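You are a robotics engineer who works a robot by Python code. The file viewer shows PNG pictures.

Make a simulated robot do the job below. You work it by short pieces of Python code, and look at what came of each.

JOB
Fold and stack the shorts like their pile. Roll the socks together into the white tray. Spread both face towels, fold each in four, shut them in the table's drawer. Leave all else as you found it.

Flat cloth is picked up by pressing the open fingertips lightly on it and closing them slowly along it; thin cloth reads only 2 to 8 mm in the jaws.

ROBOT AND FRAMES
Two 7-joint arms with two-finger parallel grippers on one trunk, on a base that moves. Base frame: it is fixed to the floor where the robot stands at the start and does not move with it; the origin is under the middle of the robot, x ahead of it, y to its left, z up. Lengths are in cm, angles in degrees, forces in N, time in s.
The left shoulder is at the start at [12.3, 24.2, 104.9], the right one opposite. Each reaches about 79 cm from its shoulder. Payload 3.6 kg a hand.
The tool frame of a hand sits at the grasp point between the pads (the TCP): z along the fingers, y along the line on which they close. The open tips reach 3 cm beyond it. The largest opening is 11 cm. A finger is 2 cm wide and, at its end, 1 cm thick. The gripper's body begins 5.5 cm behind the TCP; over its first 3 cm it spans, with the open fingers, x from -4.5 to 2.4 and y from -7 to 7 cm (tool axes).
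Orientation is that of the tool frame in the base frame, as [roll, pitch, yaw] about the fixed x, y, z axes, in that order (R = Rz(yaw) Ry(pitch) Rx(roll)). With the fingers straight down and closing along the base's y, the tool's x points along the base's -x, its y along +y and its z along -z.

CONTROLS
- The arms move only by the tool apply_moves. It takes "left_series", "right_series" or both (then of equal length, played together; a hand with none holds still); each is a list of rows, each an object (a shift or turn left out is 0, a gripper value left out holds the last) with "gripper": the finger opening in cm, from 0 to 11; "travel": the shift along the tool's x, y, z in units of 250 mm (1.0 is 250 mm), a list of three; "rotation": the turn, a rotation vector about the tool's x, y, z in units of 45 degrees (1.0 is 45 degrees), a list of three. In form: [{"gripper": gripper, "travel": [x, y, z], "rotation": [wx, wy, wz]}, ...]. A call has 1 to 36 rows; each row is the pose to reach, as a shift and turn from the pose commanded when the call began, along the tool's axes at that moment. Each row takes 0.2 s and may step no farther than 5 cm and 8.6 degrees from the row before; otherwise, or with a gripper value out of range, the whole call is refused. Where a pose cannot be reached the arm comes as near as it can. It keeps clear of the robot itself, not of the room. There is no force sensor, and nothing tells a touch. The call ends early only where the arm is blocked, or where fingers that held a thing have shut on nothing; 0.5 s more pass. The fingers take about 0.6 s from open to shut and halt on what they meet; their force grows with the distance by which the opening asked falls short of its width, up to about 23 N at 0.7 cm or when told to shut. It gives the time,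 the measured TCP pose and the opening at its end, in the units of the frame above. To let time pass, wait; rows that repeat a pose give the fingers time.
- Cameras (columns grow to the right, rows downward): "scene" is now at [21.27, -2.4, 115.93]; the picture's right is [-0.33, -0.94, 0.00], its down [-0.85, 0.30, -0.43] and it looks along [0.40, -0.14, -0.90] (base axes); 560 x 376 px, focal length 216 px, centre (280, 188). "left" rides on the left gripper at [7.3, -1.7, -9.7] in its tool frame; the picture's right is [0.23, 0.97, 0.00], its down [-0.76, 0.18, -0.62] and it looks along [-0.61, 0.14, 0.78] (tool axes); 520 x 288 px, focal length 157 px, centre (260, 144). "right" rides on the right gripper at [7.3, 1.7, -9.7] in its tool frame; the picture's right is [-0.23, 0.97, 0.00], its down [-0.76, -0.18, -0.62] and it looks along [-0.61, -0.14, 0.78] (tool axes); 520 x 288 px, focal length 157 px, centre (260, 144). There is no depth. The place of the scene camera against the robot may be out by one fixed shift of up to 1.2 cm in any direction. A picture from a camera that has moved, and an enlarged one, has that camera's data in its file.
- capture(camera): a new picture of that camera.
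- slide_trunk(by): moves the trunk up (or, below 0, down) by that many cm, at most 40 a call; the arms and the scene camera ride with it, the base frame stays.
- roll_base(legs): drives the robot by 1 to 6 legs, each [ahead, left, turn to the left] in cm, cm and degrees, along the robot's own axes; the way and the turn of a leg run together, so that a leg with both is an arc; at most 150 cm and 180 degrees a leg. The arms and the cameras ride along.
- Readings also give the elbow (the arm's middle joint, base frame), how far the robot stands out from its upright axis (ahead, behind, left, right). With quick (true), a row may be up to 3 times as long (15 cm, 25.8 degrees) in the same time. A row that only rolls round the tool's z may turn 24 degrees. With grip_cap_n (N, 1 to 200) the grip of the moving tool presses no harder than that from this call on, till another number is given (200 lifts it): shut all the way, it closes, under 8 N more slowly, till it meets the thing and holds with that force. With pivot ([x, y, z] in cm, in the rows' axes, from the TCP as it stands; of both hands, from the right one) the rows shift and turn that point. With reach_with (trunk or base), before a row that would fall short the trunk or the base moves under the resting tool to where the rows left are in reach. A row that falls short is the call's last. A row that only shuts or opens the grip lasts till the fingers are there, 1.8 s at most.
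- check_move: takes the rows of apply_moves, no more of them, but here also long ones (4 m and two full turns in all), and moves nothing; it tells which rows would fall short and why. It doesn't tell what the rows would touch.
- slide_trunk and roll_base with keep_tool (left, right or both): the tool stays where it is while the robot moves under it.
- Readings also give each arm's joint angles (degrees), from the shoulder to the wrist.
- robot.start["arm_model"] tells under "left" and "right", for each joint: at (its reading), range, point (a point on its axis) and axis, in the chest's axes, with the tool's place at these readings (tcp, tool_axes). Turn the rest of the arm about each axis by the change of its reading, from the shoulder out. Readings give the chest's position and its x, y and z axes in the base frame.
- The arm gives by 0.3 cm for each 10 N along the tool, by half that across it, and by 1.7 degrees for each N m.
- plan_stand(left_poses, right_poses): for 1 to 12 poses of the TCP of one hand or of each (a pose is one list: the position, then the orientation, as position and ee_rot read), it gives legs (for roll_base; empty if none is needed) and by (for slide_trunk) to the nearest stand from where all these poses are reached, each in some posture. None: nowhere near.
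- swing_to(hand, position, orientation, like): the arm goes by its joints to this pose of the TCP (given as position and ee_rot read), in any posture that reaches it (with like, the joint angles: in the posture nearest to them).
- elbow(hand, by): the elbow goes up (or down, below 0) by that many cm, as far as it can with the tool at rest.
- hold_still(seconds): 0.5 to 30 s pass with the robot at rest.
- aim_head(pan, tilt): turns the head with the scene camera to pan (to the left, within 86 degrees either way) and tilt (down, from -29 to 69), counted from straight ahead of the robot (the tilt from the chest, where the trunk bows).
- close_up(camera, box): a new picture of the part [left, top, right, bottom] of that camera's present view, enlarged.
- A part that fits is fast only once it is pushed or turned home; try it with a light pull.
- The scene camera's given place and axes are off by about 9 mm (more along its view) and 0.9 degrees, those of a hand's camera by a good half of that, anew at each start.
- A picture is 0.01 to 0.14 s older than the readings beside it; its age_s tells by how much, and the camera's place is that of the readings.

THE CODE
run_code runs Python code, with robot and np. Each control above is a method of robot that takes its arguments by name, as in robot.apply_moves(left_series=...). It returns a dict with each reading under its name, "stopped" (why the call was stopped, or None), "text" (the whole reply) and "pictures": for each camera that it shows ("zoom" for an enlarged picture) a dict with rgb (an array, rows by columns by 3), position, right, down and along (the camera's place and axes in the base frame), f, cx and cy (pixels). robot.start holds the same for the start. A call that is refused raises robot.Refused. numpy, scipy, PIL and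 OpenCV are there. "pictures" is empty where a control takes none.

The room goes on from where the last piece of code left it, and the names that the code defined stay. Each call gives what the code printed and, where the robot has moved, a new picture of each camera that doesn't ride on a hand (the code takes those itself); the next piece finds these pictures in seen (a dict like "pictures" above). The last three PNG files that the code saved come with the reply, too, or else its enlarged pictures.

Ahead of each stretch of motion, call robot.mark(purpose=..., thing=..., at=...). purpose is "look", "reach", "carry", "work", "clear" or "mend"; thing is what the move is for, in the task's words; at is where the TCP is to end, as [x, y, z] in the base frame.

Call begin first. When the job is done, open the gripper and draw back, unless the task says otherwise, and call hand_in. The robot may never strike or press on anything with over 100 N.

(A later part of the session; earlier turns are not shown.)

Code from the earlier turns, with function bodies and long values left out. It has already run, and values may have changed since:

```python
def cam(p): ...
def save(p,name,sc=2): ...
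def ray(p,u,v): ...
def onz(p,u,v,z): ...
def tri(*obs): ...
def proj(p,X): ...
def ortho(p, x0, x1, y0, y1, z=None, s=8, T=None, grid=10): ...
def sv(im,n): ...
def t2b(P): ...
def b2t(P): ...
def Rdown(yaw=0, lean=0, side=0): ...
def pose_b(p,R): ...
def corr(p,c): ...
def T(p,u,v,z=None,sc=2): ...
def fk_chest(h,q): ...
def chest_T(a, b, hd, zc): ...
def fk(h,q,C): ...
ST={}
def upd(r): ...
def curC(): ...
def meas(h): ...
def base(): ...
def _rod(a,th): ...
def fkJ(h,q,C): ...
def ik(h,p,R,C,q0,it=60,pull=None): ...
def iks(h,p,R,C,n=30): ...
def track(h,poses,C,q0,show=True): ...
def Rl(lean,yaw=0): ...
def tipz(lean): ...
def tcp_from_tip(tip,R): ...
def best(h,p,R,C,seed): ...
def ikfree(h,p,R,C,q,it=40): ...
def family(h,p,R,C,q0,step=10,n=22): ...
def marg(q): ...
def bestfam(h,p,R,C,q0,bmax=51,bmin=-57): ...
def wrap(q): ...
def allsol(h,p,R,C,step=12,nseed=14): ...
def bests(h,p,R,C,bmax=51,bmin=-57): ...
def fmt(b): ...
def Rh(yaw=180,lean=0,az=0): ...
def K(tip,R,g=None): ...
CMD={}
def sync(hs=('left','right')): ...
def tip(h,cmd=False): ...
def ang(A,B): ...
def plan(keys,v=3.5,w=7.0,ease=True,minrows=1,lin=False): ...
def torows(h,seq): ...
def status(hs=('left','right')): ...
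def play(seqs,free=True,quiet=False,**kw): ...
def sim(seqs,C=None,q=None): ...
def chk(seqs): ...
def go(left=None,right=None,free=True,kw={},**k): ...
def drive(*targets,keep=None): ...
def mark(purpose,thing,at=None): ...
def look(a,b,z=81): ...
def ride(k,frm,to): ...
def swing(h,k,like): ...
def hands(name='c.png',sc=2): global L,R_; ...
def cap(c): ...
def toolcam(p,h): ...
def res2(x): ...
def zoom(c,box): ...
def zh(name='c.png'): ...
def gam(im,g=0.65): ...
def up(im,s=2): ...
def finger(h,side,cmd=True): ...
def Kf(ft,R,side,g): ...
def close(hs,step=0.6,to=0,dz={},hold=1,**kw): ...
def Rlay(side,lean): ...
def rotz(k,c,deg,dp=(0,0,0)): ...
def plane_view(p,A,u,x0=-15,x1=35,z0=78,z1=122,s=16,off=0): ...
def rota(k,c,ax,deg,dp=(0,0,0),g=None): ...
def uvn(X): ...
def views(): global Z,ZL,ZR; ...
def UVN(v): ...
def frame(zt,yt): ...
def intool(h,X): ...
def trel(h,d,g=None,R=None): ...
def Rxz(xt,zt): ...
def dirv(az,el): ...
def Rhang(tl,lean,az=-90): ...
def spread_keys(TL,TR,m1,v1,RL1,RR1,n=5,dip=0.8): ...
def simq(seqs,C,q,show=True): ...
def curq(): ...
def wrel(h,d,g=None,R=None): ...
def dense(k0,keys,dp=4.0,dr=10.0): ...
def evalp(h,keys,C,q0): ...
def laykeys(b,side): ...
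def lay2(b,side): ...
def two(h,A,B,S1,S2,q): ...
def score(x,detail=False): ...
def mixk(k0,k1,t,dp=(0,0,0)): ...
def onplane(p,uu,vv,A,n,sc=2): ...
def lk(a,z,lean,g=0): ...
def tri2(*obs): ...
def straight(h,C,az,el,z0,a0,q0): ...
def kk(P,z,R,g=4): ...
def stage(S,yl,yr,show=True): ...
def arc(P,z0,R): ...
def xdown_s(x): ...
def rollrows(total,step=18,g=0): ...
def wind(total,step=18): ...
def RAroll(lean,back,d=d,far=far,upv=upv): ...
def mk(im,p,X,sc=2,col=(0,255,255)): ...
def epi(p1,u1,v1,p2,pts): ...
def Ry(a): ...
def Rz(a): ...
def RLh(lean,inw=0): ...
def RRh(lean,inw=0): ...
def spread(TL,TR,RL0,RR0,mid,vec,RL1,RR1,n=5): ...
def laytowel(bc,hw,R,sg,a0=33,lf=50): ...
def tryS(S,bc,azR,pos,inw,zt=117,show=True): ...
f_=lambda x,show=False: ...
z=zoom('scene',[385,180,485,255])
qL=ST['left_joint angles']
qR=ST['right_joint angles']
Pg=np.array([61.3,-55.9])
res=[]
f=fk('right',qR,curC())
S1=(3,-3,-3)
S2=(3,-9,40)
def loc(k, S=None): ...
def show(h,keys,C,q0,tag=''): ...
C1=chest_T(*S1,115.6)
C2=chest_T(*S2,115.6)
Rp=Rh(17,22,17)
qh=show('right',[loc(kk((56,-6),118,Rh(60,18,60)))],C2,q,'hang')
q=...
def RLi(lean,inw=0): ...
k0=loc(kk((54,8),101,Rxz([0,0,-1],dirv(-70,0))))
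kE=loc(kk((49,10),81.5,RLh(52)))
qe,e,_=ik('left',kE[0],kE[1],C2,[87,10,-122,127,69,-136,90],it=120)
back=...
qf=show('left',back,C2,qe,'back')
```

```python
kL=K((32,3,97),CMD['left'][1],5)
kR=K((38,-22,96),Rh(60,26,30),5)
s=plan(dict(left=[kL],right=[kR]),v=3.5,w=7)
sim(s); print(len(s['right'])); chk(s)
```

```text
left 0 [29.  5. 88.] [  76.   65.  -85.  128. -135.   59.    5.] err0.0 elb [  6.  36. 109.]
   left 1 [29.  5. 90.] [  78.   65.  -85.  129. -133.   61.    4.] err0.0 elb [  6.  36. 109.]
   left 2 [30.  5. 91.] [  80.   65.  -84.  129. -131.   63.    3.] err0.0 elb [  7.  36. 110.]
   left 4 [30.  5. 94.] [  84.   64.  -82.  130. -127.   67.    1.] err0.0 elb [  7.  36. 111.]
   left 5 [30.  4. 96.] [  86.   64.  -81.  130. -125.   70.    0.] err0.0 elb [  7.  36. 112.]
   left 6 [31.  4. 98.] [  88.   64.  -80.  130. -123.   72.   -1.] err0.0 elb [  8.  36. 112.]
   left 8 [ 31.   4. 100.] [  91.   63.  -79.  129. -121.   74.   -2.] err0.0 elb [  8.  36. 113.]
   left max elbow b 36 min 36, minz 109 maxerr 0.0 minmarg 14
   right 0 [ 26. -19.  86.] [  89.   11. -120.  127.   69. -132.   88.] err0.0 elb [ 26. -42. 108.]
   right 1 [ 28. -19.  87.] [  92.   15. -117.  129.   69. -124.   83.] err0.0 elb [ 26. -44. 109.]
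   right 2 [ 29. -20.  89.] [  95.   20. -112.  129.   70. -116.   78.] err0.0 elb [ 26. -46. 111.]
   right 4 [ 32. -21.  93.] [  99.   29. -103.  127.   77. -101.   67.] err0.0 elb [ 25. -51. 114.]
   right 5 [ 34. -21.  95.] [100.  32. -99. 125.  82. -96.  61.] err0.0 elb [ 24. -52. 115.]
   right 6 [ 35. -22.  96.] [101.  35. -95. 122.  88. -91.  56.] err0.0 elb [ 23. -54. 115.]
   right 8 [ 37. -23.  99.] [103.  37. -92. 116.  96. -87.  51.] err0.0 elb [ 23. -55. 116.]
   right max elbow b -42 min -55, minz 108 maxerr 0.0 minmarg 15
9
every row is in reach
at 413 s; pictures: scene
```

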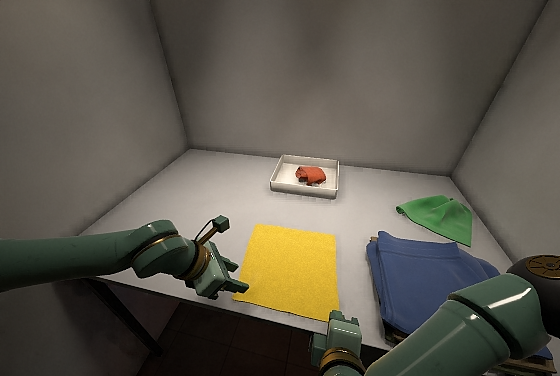

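```python
kR=K((38,-20,95),Rh(60,26,30),5)
mark('clear','face towels',kR[0])
ok=go(left=[kL],right=[kR],v=3.5,w=7)
if ok:
    mark('reach','green face towel',(Pg[0],Pg[1],83))
    drive(S1)
    look(62,-45); sync(); status()
    p=cap('scene'); save(p,'s.png',2)
```

```text
rows 9 t 415.0
  left tip [32.04  2.89 96.96] d [ 0.04 -0.11 -0.04] dR0.1 w 5.0 elb [  8.  36. 113.] q [92, 63, -80, 129, -121, 74, -1]
  right tip [ 38.09 -19.94  95.02] d [0.09 0.04 0.01] dR0.5 w 4.86 elb [ 24. -53. 115.] q [100, 34, -90, 115, 94, -89, 52]
base [ 3.24 -3.04 -3.  ] None [55.0, 31.0, 57.0, 45.0]
  left tip [50.92 11.49 96.93] d [0. 0. 0.] dR0.0 w 5.0 elb [ 30.  47. 113.] q [92, 63, -80, 129, -121, 74, -1]
  right tip [ 54.62 -11.86  95.03] d [0. 0. 0.] dR0.0 w 4.86 elb [ 37. -44. 115.] q [100, 34, -90, 115, 94, -89, 53]
at 420 s; pictures: scene, s.png
```

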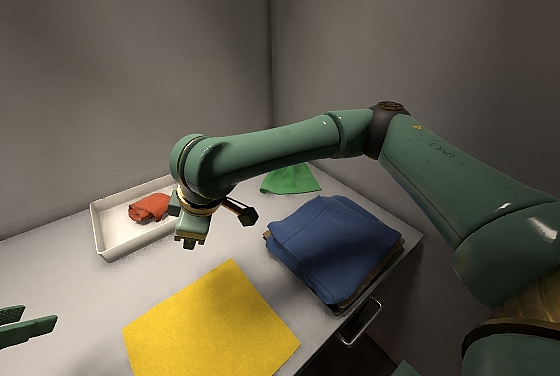

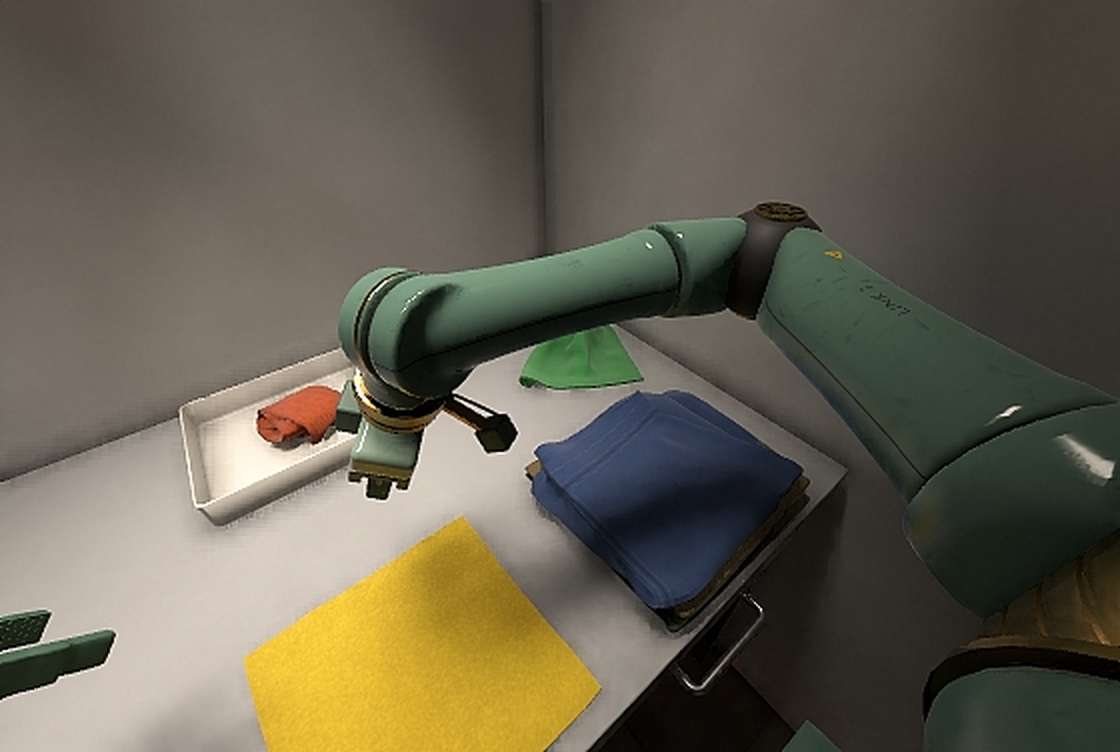

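```python
z1=z
z=zoom('scene',[250,150,360,224]); save(z,'z.png',2)
Rp=Rh(17,22,17)
s=plan(dict(right=[kk((59,-38),94,Rh(30,23,22),5),kk((60.2,-54.5),88,Rp,5)]),v=4,w=7)
sim(s); chk(s)
```

```text
right 0 [ 54. -14.  98.] [ 99.  36. -89. 115.  94. -88.  51.] err0.0 elb [ 36. -45. 115.]
   right 2 [ 55. -21.  98.] [ 98.  46. -88. 114.  97. -86.  45.] err0.0 elb [ 33. -49. 114.]
   right 4 [ 57. -29.  97.] [ 97.  55. -86. 110. 100. -83.  38.] err0.0 elb [ 29. -52. 114.]
   right 6 [ 58. -36.  97.] [ 95.  62. -85. 103. 105. -81.  30.] err0.0 elb [ 26. -54. 114.]
   right 8 [ 58. -43.  96.] [ 93.  66. -84.  94. 108. -79.  21.] err0.0 elb [ 24. -55. 114.]
   right 10 [ 59. -51.  93.] [ 89.  67. -83.  81. 111. -75.  11.] err0.0 elb [ 23. -56. 113.]
   right 12 [ 59. -55.  91.] [ 87.  66. -83.  72. 113. -73.   4.] err0.0 elb [ 24. -55. 112.]
   right max elbow b -45 min -56, minz 112 maxerr 0.0 minmarg 29
every row is in reach
at 420 s; pictures: scene, z.png
```

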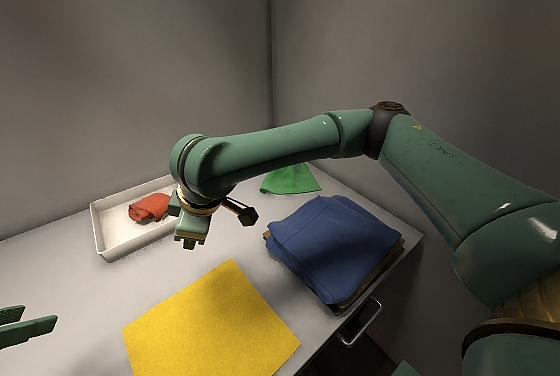

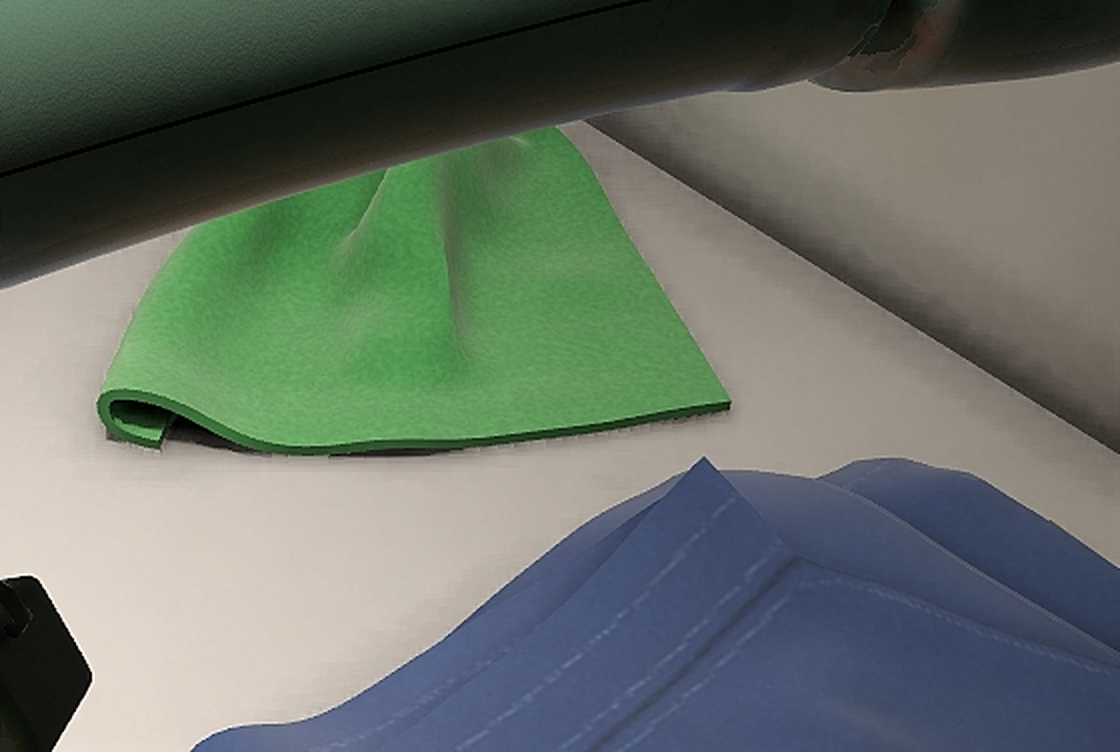

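```python
for nm,(u,v) in dict(G0=(730,402),e1=(500,433),f1=(660,283),f2=(600,185)).items(): print(nm,T(z,u,v,z=80.65).round(1))
print('wall line',T(z,1000,378,z=80.2).round(1),T(z,700,190,z=80.2).round(1))
print('tri G0',tri2((z,730,402),(z1,920,670)),'shorts corner',tri2((z,704,457),(z1,772,624)))
s=plan(dict(right=[kk((59,-38),94,Rh(30,23,22),5),kk((60.0,-54.8),88,Rp,5)]),v=4,w=7)
play(s)
pr=cap('right'); save(pr,'r.png',2)
p=cap('scene'); save(p,'s.png',2)
```

```text
G0 [ 58.3 -56.7  80.6]
e1 [ 62.  -49.3  80.6]
f1 [ 64.7 -59.7  80.6]
f2 [ 70.8 -62.4  80.6]
wall line [ 53.6 -65.8  80.2] [ 68.5 -65.8  80.2]
tri G0 (array([ 58.82, -57.45,  79.95]), array([0.03, 0.03])) shorts corner (array([ 52.12, -48.1 ,  87.22]), array([0.02, 0.02]))
rows 13 t 422.6
  right tip [ 59.99 -54.81  87.91] d [-0.01 -0.01 -0.09] dR0.2 w 4.86 elb [ 23. -55. 112.] q [86, 67, -82, 72, 113, -73, 4]
at 423 s; pictures: scene, r.png, s.png
```

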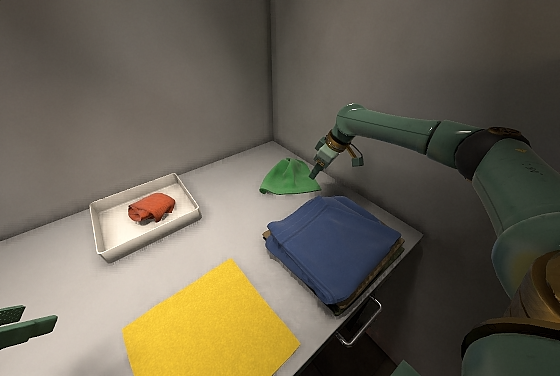

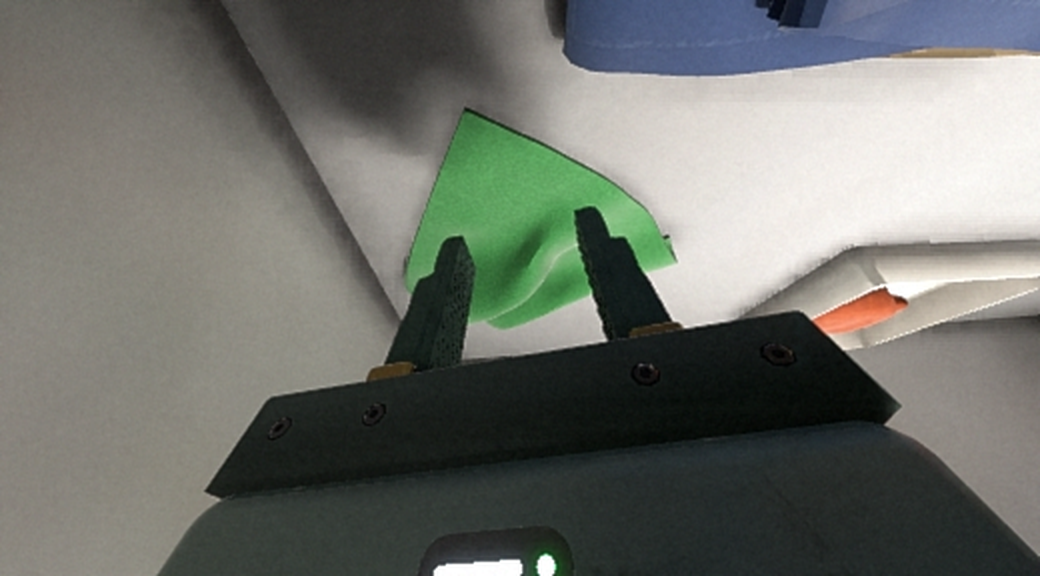

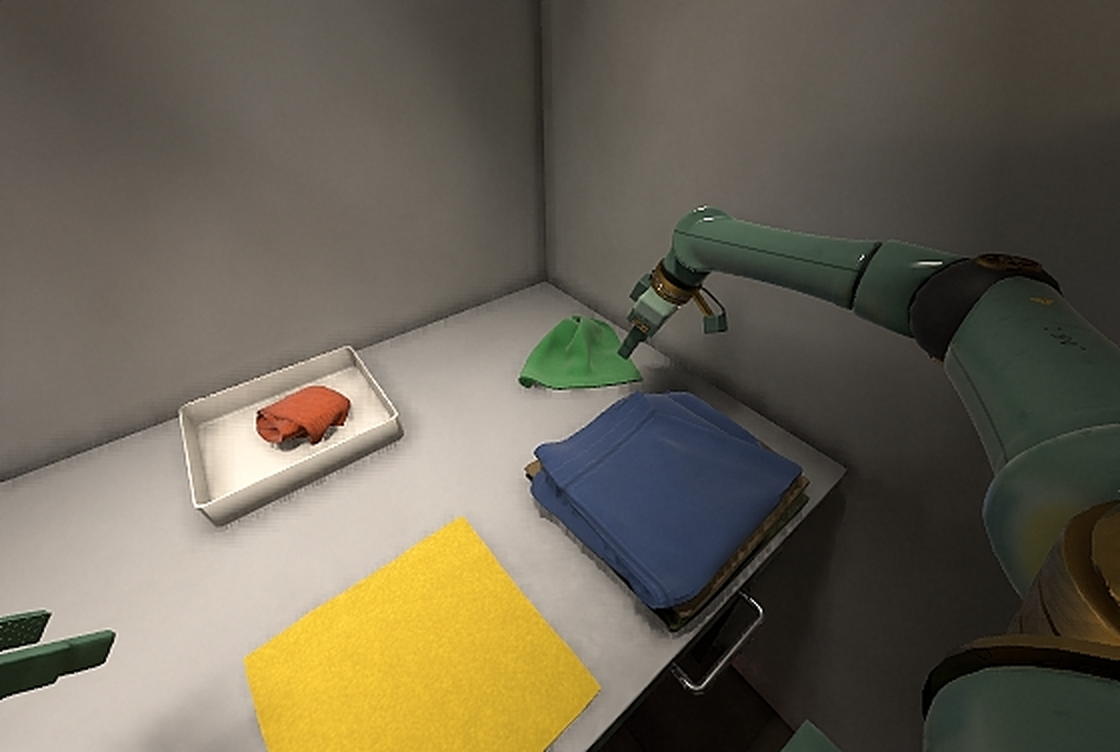

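```python
G0=T(pr,466,109,z=80.65); e1=T(pr,590,170,z=80.65); f1=T(pr,425,210,z=80.65)
print(G0,e1,f1, tri2((pr,466,109),(z,730,402)))
a1=np.degrees(np.arctan2(*(e1-G0)[[1,0]])); a2=np.degrees(np.arctan2(*(f1-G0)[[1,0]])); print(a1,a2)
print('pile corner',T(pr,568,55,z=82).round(1),T(pr,568,55,z=84).round(1))
dg=(a1+a2)/2
Pg=(G0+3.5*dirv(dg,0))[:2]; print(Pg)
Rp=Rh(dg,22,dg)
mark('reach','green face towel',(Pg[0]-1.1,Pg[1]-0.4,83.5))
go(right=[kk(Pg-0.3*dirv(dg,0)[:2],83,Rp,5),kk(Pg,80.75,Rp,5)],v=[2.5,1.2],free=False)
pr=cap('right'); save(pr,'r.png',2)
zz=zoom('scene',[290,150,380,210]); save(zz,'z.png',2)
```

```text
[ 58.08 -57.09  80.65] [ 61.78 -49.46  80.65] [ 65.15 -60.28  80.65] (array([ 58.43, -57.08,  80.26]), array([0.11, 0.11]))
64.08620731030672 -24.277699876294747
pile corner [ 54.9 -52.7  82. ] [ 54.1 -53.3  84. ]
[ 61.37 -55.9 ]
rows 6 t 424.2
  right tip [ 61.39 -55.92  80.92] d [ 0.02 -0.01  0.17] dR0.3 w 4.86 elb [ 26. -53. 109.] q [78, 60, -80, 58, 114, -66, -11]
at 424 s; pictures: scene, r.png, z.png
```

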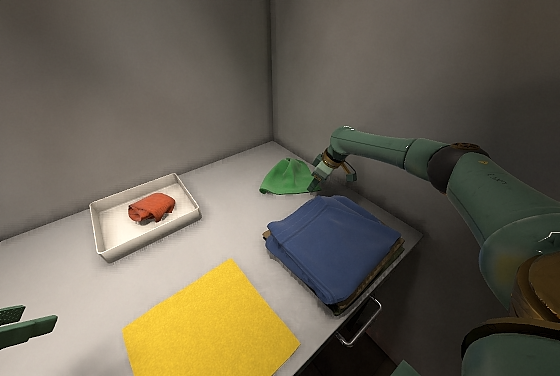

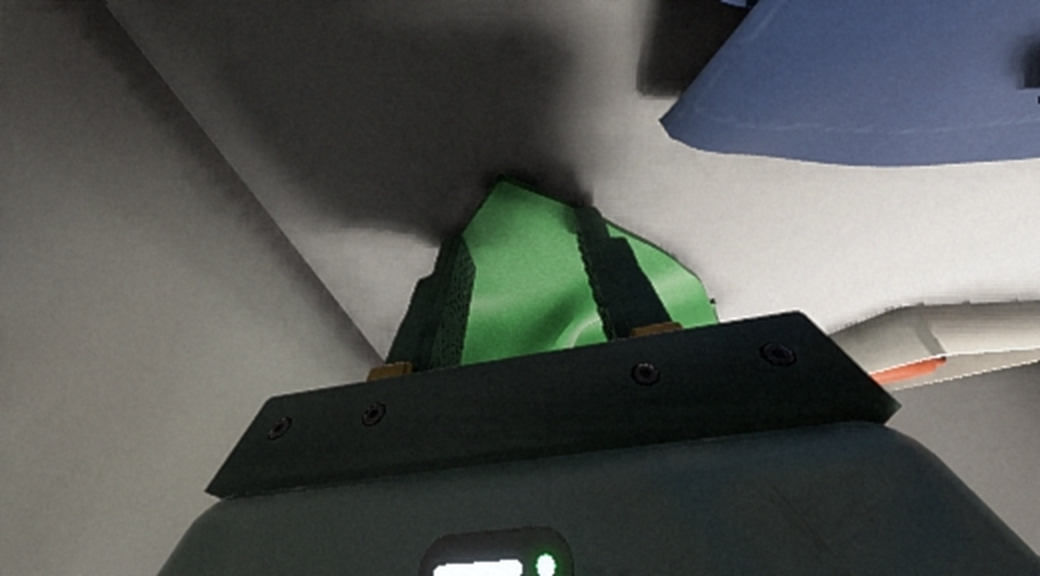

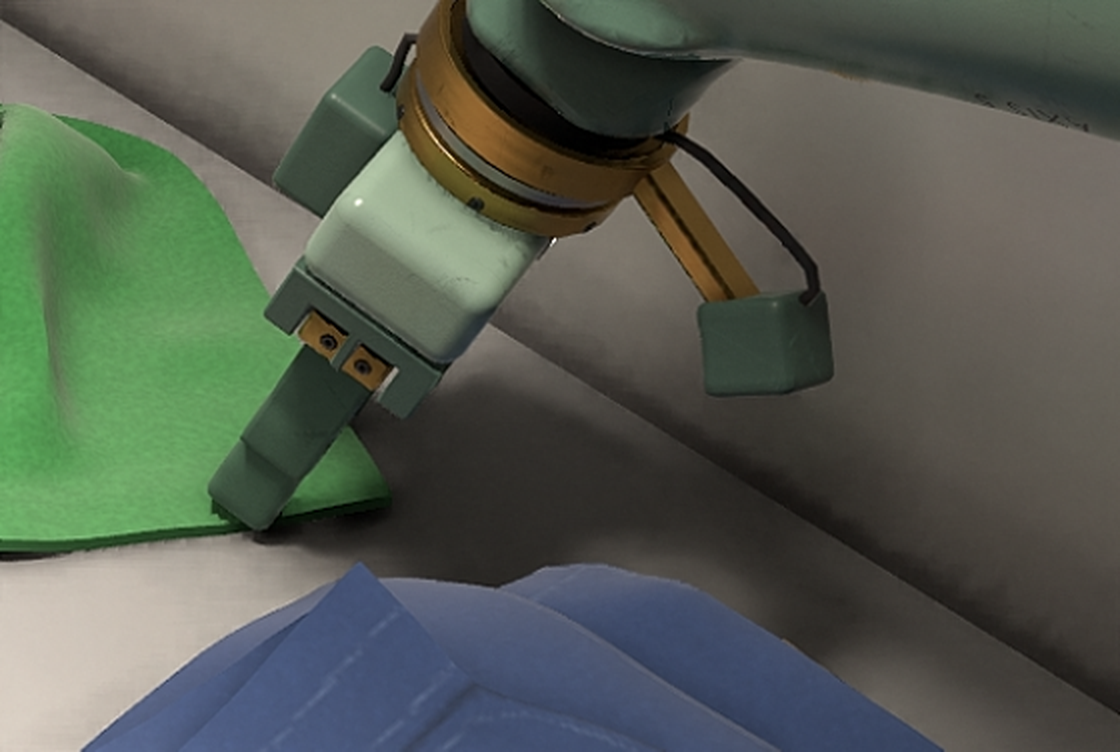

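```python
close(['right'],step=0.6,dz={'right':0.0})
pr=cap('right'); save(pr,'r.png',2)
zz=zoom('scene',[290,150,380,210]); save(zz,'z.png',2)
```

```text
rows 10 t 432.6
  right tip [ 61.41 -55.87  80.92] d [0.02 0.03 0.16] dR0.4 w 0.61 elb [ 26. -53. 108.] q [77, 60, -80, 58, 114, -66, -11]
at 433 s; pictures: scene, r.png, z.png
```

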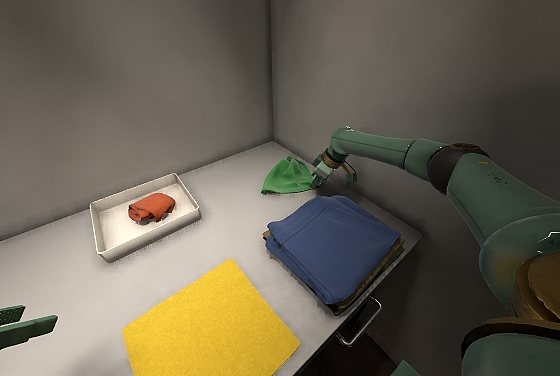

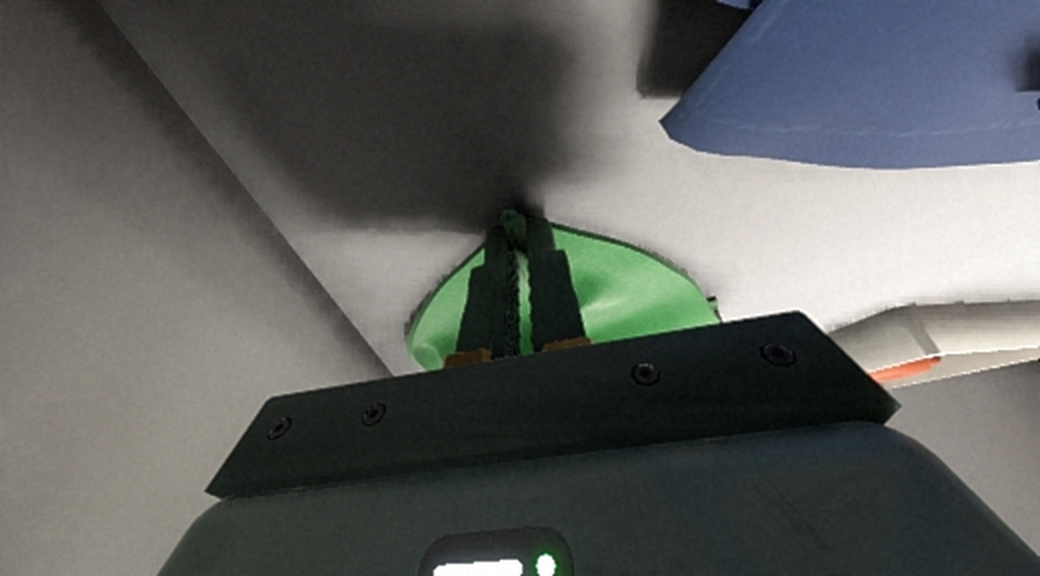

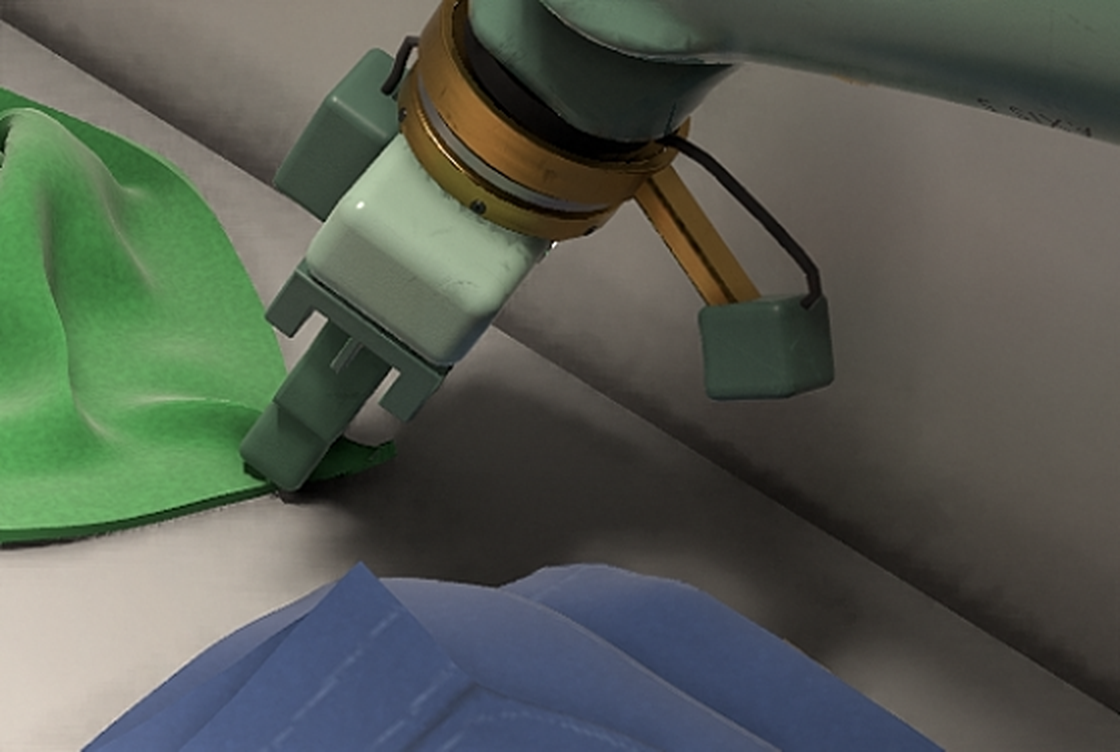

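```python
S1=tuple(base())
kH=ride(kk((56,-6),118,Rh(58,16,58),0),(0,0,0),S1)
keys=[kk((62.2,-55.3),86,Rp,0),kk((64.5,-50),100,Rh(24,21,24),0),kk((64.5,-38),115,Rh(35,20,35),0),kk((62,-22),118,Rh(48,18,48),0),kH]
s=plan(dict(right=keys),v=3.2,w=7)
sim(s); chk(s); print(len(s['right']))
```

```text
right 0 [ 61. -56.  85.] [ 79.  60. -80.  58. 114. -68. -10.] err0.0 elb [ 26. -53. 109.]
   right 3 [ 62. -55.  93.] [ 89.  60. -79.  62. 116. -80.  -1.] err0.0 elb [ 27. -54. 112.]
   right 7 [ 64. -50. 104.] [102.  55. -79.  64. 123. -99.  11.] err0.0 elb [ 29. -52. 116.]
   right 11 [ 64. -42. 115.] [ 115.   47.  -80.   62.  134. -115.   21.] err0.0 elb [ 32. -49. 122.]
   right 14 [ 63. -35. 119.] [ 120.   40.  -81.   63.  140. -120.   26.] err0.0 elb [ 34. -46. 124.]
   right 18 [ 61. -22. 121.] [ 123.   29.  -82.   69.  145. -119.   33.] err0.0 elb [ 36. -41. 126.]
   right 22 [ 58. -13. 121.] [ 124.   20.  -82.   71.  147. -117.   38.] err0.0 elb [ 37. -36. 128.]
   right max elbow b -36 min -54, minz 109 maxerr 0.0 minmarg 17
every row is in reach
23
at 433 s; pictures: scene
```

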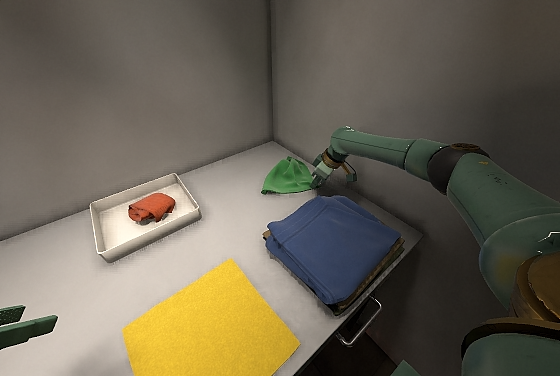

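```python
mark('carry','green face towel',kH[0])
ok=play(s)
upd(robot.aim_head(pan=0,tilt=33)); sync()
p=cap('scene'); save(p,'s.png',2)
pr=cap('right'); save(pr,'r.png',2)
```

```text
rows 23 t 437.6
  right tip [ 59.   -11.87 118.01] d [0.14 0.07 0.01] dR0.2 w 0.61 elb [ 37. -36. 128.] q [125, 20, -84, 71, 148, -116, 37]
at 439 s; pictures: scene, s.png, r.png
```

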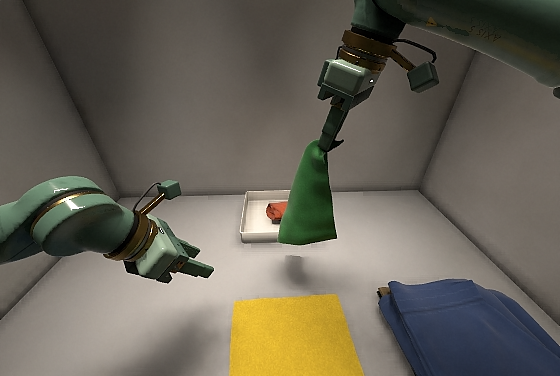

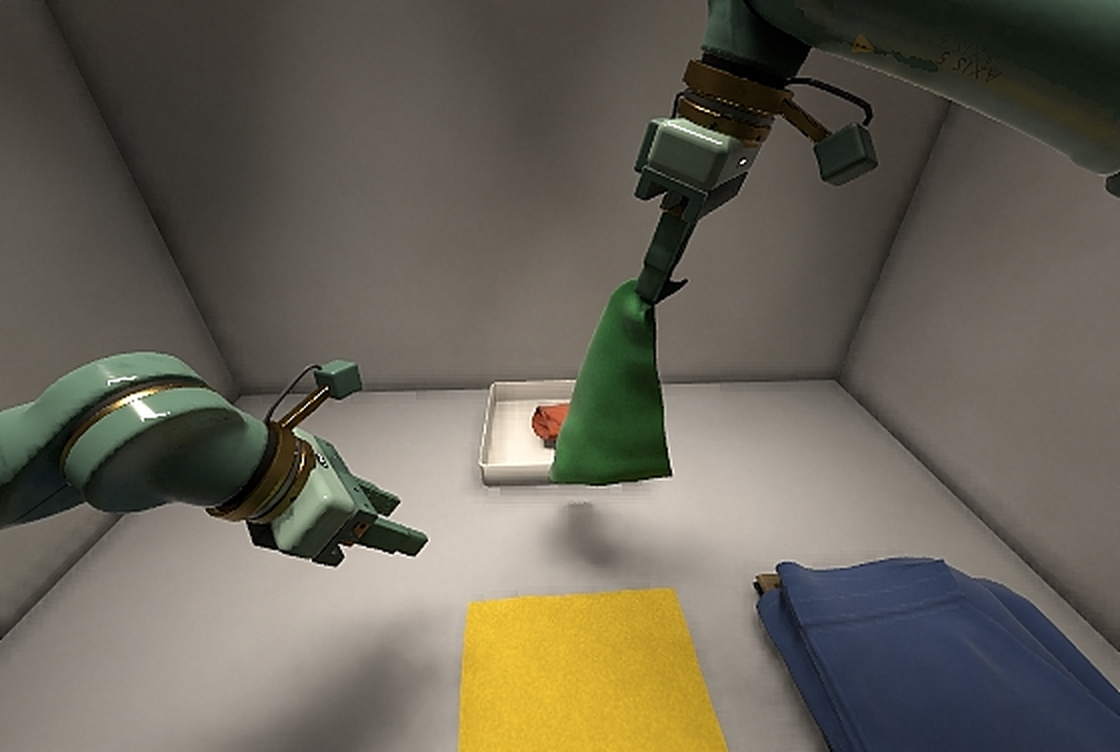

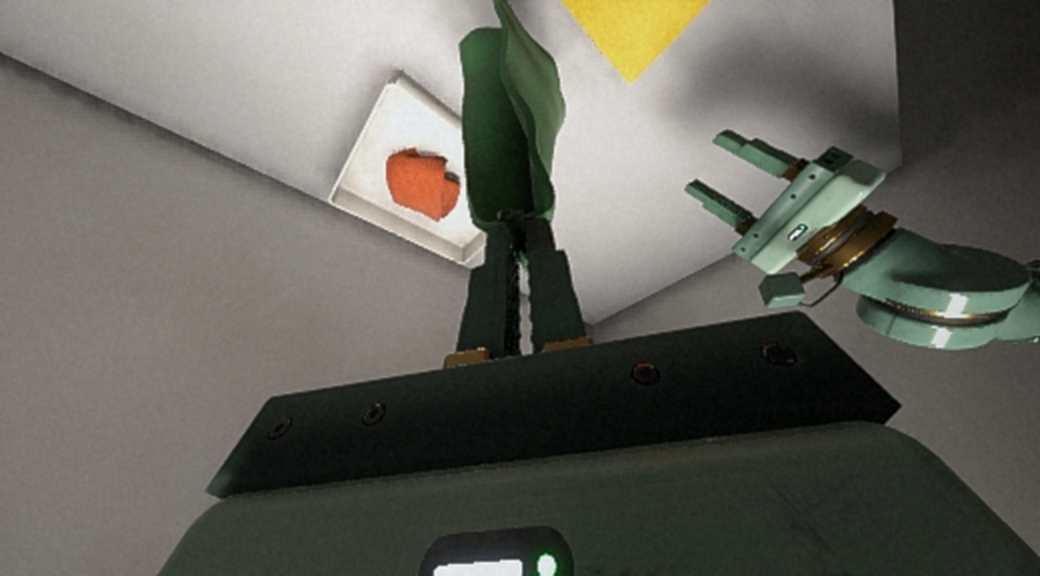

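```python
zz=zoom('scene',[250,130,400,250]); save(zz,'z.png',2)
zr=zoom('right',[190,0,330,130]); save(zr,'zr.png',2)
print(zz['rgb'].shape,zr['rgb'].shape)
```

```text
(376, 560, 3) (288, 520, 3)
at 442 s; pictures: z.png, zr.png
```

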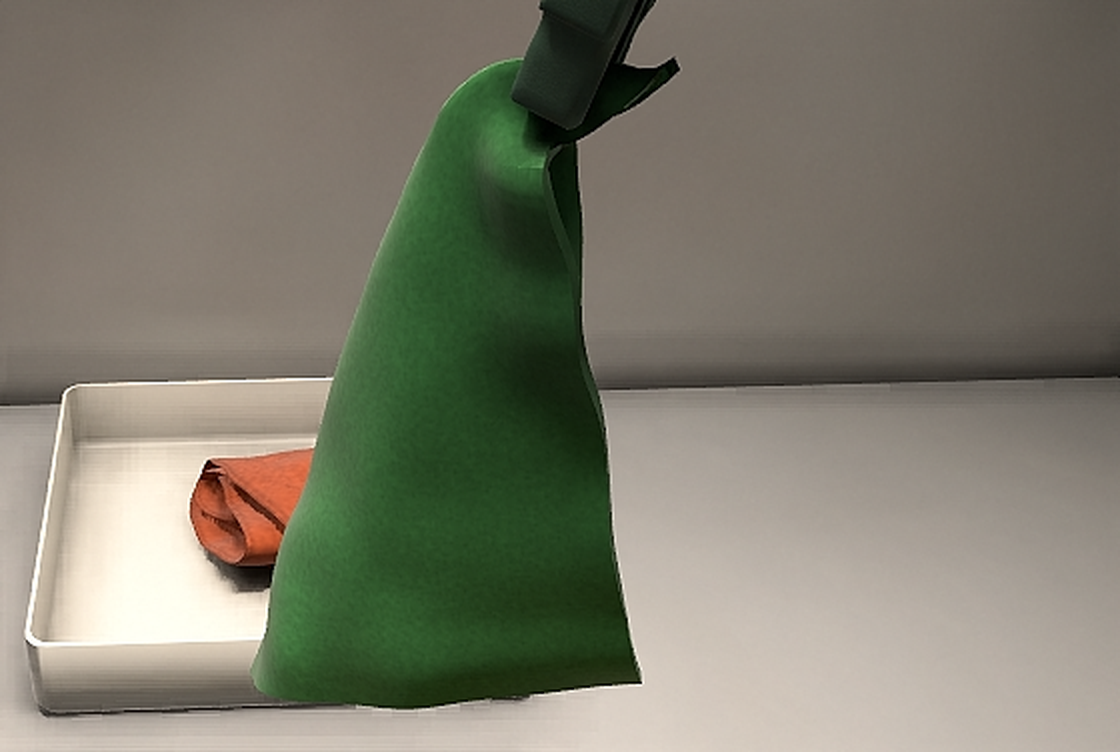

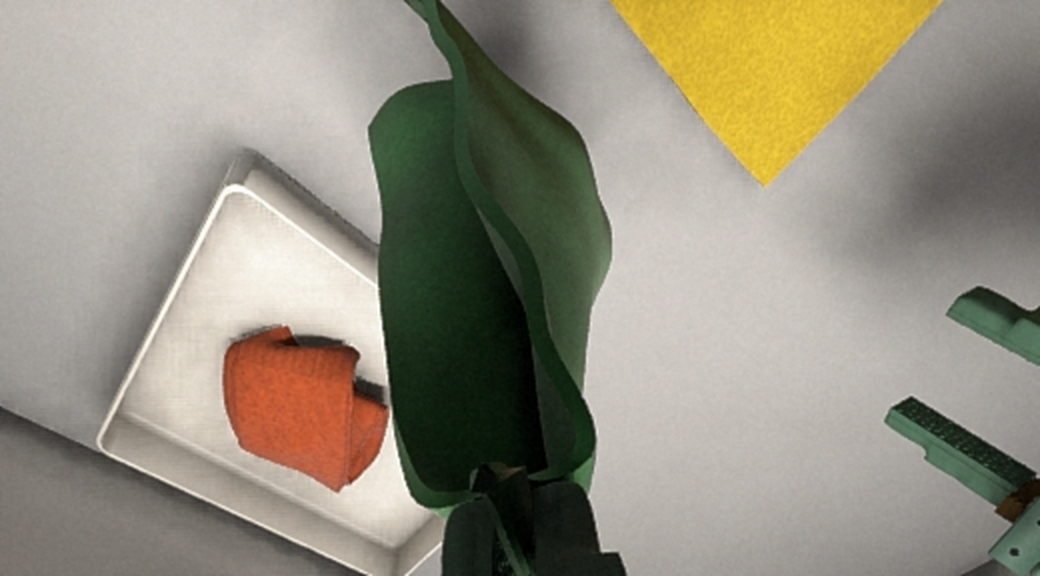

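```python
for uv in [(408,-8),(400,-30),(395,-60),(410,0)]:
    print(uv,tri2((zz,641,683),(zr,*uv)))
print('lower edge',[epi(zz,u,v,zr,[(440+ (580-440)*t,0+(130-0)*t) for t in np.linspace(0,1,40)]+[(580+30*t,130+120*t) for t in np.linspace(0,1,30)]) for u,v in [(540,697),(400,708),(262,690)]])
print('upper edge',[epi(zz,u,v,zr,[(420+40*t,0+80*t) for t in np.linspace(0,1,30)]+[(460+5*t,80+100*t) for t in np.linspace(0,1,30)]+[(465+65*t,180+90*t) for t in np.linspace(0,1,30)]) for u,v in [(622,600),(608,500),(598,410)]])
print(tip('right'))
```

```text
(408, -8) (array([ 57.1 , -16.6 ,  96.74]), array([0.48, 0.48]))
(400, -30) (array([ 57.02, -16.86,  96.61]), array([0.2, 0.2]))
(395, -60) (array([ 56.71, -17.09,  96.69]), array([0.15, 0.15]))
(410, 0) (array([ 57.16, -16.52,  96.76]), array([0.58, 0.58]))
lower edge [(0.01, array([ 56.8, -13.4,  96.2]), (np.float64(483.0769230769231), np.float64(40.0))), (0.02, array([56.5, -8.5, 96.1]), (np.float64(582.0689655172414), np.float64(138.27586206896552))), (0.01, array([59. , -3.7, 94.6]), (np.float64(610.0), np.float64(250.0)))]
upper edge [(0.01, array([ 56.8, -15.7, 100.7]), (np.float64(431.0344827586207), np.float64(22.06896551724138))), (0.02, array([ 56.8, -14.7, 105. ]), (np.float64(461.0344827586207), np.float64(100.6896551724138))), (0.01, array([ 57.4, -14.1, 108.1]), (np.float64(469.48275862068965), np.float64(186.20689655172413)))]
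[ 59.02 -11.92 118.01]
at 442 s; pictures: none, as the robot has not moved
```

```python
S2=(3,-9,40); C2=chest_T(*S2,115.6)
Cn=np.array([56.8,-17.0,96.7]); tR=tip('right'); off=Cn-tR; off=Rz(3)@off; print('offset robot frame',off)
qR=ST['right_joint angles']
for yaw,ln,azl in ((-55,16,-55),(-55,8,-55),(-55,16,0),(-55,12,-20)):
    print(yaw,ln,azl)
    show('right',[loc(kk((56,-7),117,Rh(0,16,20))),loc(kk((56,-8),117,Rh(yaw,ln,azl)))],C2,qR)
oc=Rz(-113)@off; Cc=np.array([56,-8,117])+oc; print(Cc)
for az in (-20,-30):
    Rg=Rxz([0,0,-1],dirv(az,0))
    kg=loc(K(Cc+2.5*dirv(az,0),Rg)); kp=loc(K(Cc-7*dirv(az,0),Rg))
    qq=show('left',[back[1],back[2],back[3],kg,kp],C2,qe,az)
```

```text
offset robot frame [ -1.95  -5.19 -21.31]
-55 16 -55
    right 0 err0.0 marg18 elb [ 49. -12. 133.] b[-12,-11] [ 136.   19. -101.   78.  145. -103.   90.]
    right 1 err0.0 marg4 elb [ 43.  -6. 135.] b[-11,-6] [ 141.    4. -115.   63.  160. -119.  145.]
-55 8 -55
    right 0 err0.0 marg18 elb [ 49. -12. 133.] b[-12,-11] [ 136.   19. -101.   78.  145. -103.   90.]
    right 1 err0.0 marg3 elb [ 46.  -6. 132.] b[-11,-6] [ 134.    8. -103.   60.  161. -128.  150.]
-55 16 0
    right 0 err0.0 marg18 elb [ 49. -12. 133.] b[-12,-11] [ 136.   19. -101.   78.  145. -103.   90.]
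    right 1 err0.0 marg13 elb [ 46. -12. 136.] b[-12,-12] [ 146.   15. -117.   78.  151.  -96.  138.]
-55 12 -20
    right 0 err0.0 marg18 elb [ 49. -12. 133.] b[-12,-11] [ 136.   19. -101.   78.  145. -103.   90.]
    right 1 err0.0 marg5 elb [ 44.  -9. 136.] b[-12,-9] [ 145.   10. -119.   71.  159. -104.  137.]
[51.99 -4.17 95.69]
   -20 left 0 err0.0 marg21 elb [  9.  42. 121.] b[42,42] [ 114.   25. -121.  112.   68.  -77.   36.]
   -20 left 1 err0.0 marg28 elb [ 11.  39. 125.] b[39,41] [ 121.   20. -113.   82.  105.  -74.   -3.]
   -20 left 2 err0.0 marg35 elb [ 11.  38. 127.] b[38,39] [ 125.   18. -111.   77.  122.  -85.   -8.]
   -20 left 3 err0.0 marg26 elb [ 10.  37. 100.] b[37,43] [ 71.  18. -98. 111.  -7. -92. 123.]
   -20 left 4 err0.0 marg16 elb [ 5. 37. 96.] b[37,37] [  62.   23. -101.  128.  -10. -106.  121.]
   -30 left 0 err0.0 marg21 elb [  9.  42. 121.] b[42,42] [ 114.   25. -121.  112.   68.  -77.   36.]
   -30 left 1 err0.0 marg28 elb [ 11.  39. 125.] b[39,41] [ 121.   20. -113.   82.  105.  -74.   -3.]
   -30 left 2 err0.0 marg35 elb [ 11.  38. 127.] b[38,39] [ 125.   18. -111.   77.  122.  -85.   -8.]
   -30 left 3 err0.0 marg26 elb [ 5. 38. 97.] b[38,44] [ 63.  24. -89. 113. -18. -69. 109.]
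   -30 left 4 err0.0 marg13 elb [-1. 39. 96.] b[38,39] [ 56.  34. -92. 131. -22. -78. 108.]
at 442 s; pictures: none, as the robot has not moved
```

```python
S1=tuple(base())
keys=[ride(kk((56,-7),116.5,Rh(0,16,25),0),(0,0,0),S1),ride(kk((55,-8),116,Rh(-58,15,-5),0),(0,0,0),S1)]
s=plan(dict(right=keys),v=3,w=8)
sim(s); chk(s)
mark('carry','green face towel',ride(keys[-1],S1,S2)[0])
ok=play(s)
if ok:
    drive(S2); status()
    p=cap('scene'); save(p,'s.png',2)
    pr=cap('right'); save(pr,'r.png',2)
```

```text
right 0 [ 59. -13. 121.] [ 126.   20.  -85.   72.  147. -115.   39.] err0.0 elb [ 37. -37. 128.]
   right 2 [ 58. -13. 120.] [ 128.   21.  -89.   75.  145. -110.   52.] err0.0 elb [ 36. -37. 129.]
   right 5 [ 58. -13. 120.] [ 132.   22.  -96.   78.  144. -105.   75.] err0.0 elb [ 35. -37. 131.]
   right 7 [ 58. -13. 119.] [ 135.   21. -101.   79.  145. -103.   89.] err0.0 elb [ 35. -37. 132.]
   right 10 [ 58. -13. 119.] [ 140.   19. -108.   81.  146.  -99.  112.] err0.0 elb [ 34. -36. 134.]
   right 12 [ 57. -14. 119.] [ 143.   18. -113.   81.  148.  -97.  126.] err0.0 elb [ 33. -35. 135.]
   right 15 [ 57. -14. 119.] [ 147.   15. -118.   81.  152.  -96.  142.] err0.0 elb [ 32. -34. 136.]
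   right max elbow b -34 min -37, minz 128 maxerr 0.0 minmarg 12
every row is in reach
rows 16 t 448.0
  right tip [ 57.69 -13.89 115.99] d [-0.07  0.02 -0.01] dR0.3 w 0.61 elb [ 32. -34. 136.] q [147, 15, -118, 81, 151, -96, 142]
base [ 2.98 -8.75 41.4 ] None [59.0, 30.0, 57.0, 37.0]
  left tip [27.53 34.68 96.91] d [0. 0. 0.] dR0.0 w 5.0 elb [-12.  46. 113.] q [92, 63, -80, 129, -121, 74, -1]
  right tip [ 50.01  21.11 116.  ] d [0. 0. 0.] dR0.0 w 0.61 elb [ 46. -11. 136.] q [147, 15, -118, 81, 151, -96, 142]
at 451 s; pictures: scene, s.png, r.png
```

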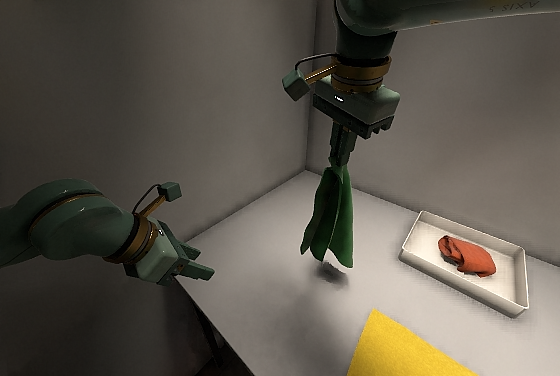

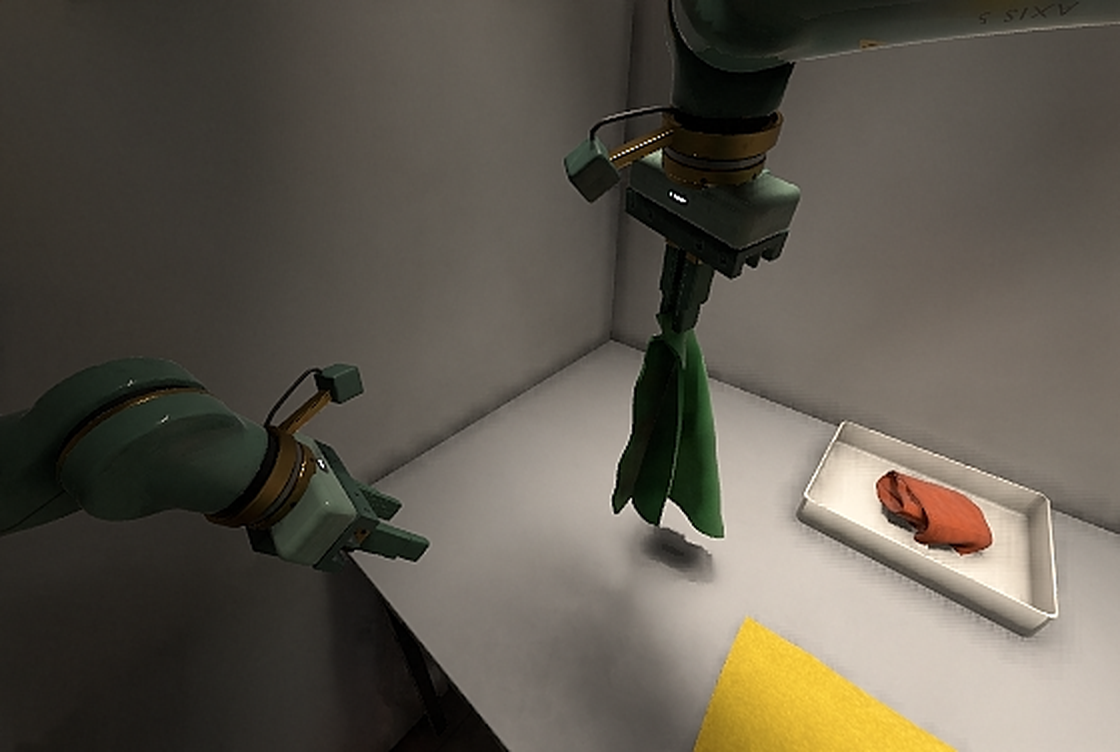

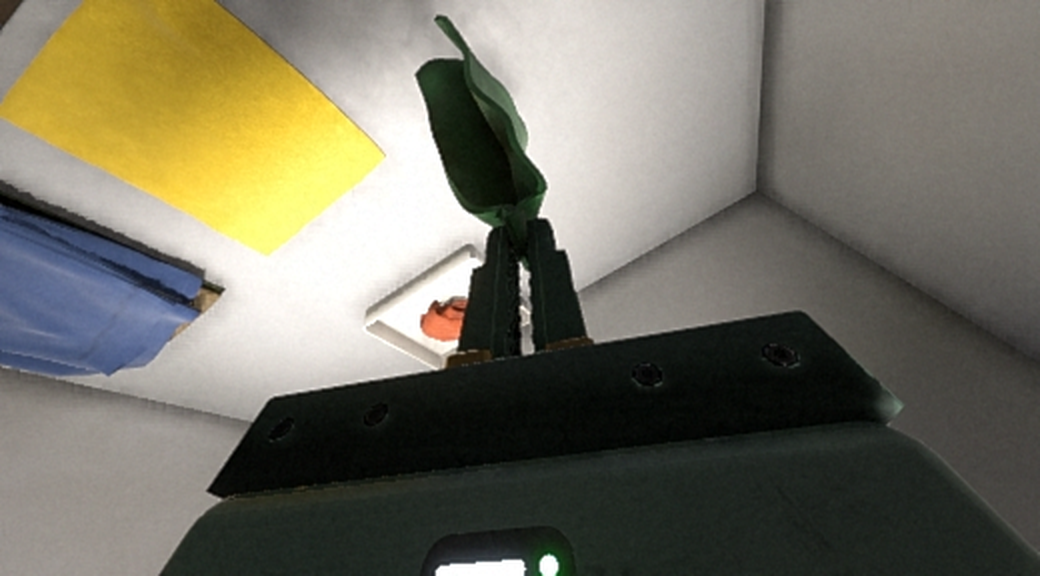

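```python
zz=zoom('scene',[255,155,415,280]); save(zz,'z.png',2)
zr=zoom('right',[170,0,330,120]); save(zr,'zr.png',2)
S2=tuple(base()); C2=curC()
def rob(X): return Rz(-S2[2])@(np.asarray(X)-np.array([S2[0],S2[1],0]))
X,e=tri2((p,615,513),(pr,438,17)); print(X,e,rob(X))
X,e=tri2((p,660,525),(pr,417,75)); print(X,e,rob(X))
print(rob(tip('right')))
```

```text
[44.55 22.46 93.94] [0.98 0.98] [51.82 -4.09 93.94]
[46.82 18.28 93.2 ] [1.13 1.13] [50.76 -8.71 93.2 ]
[ 55.02  -8.71 116.  ]
at 454 s; pictures: z.png, zr.png
```

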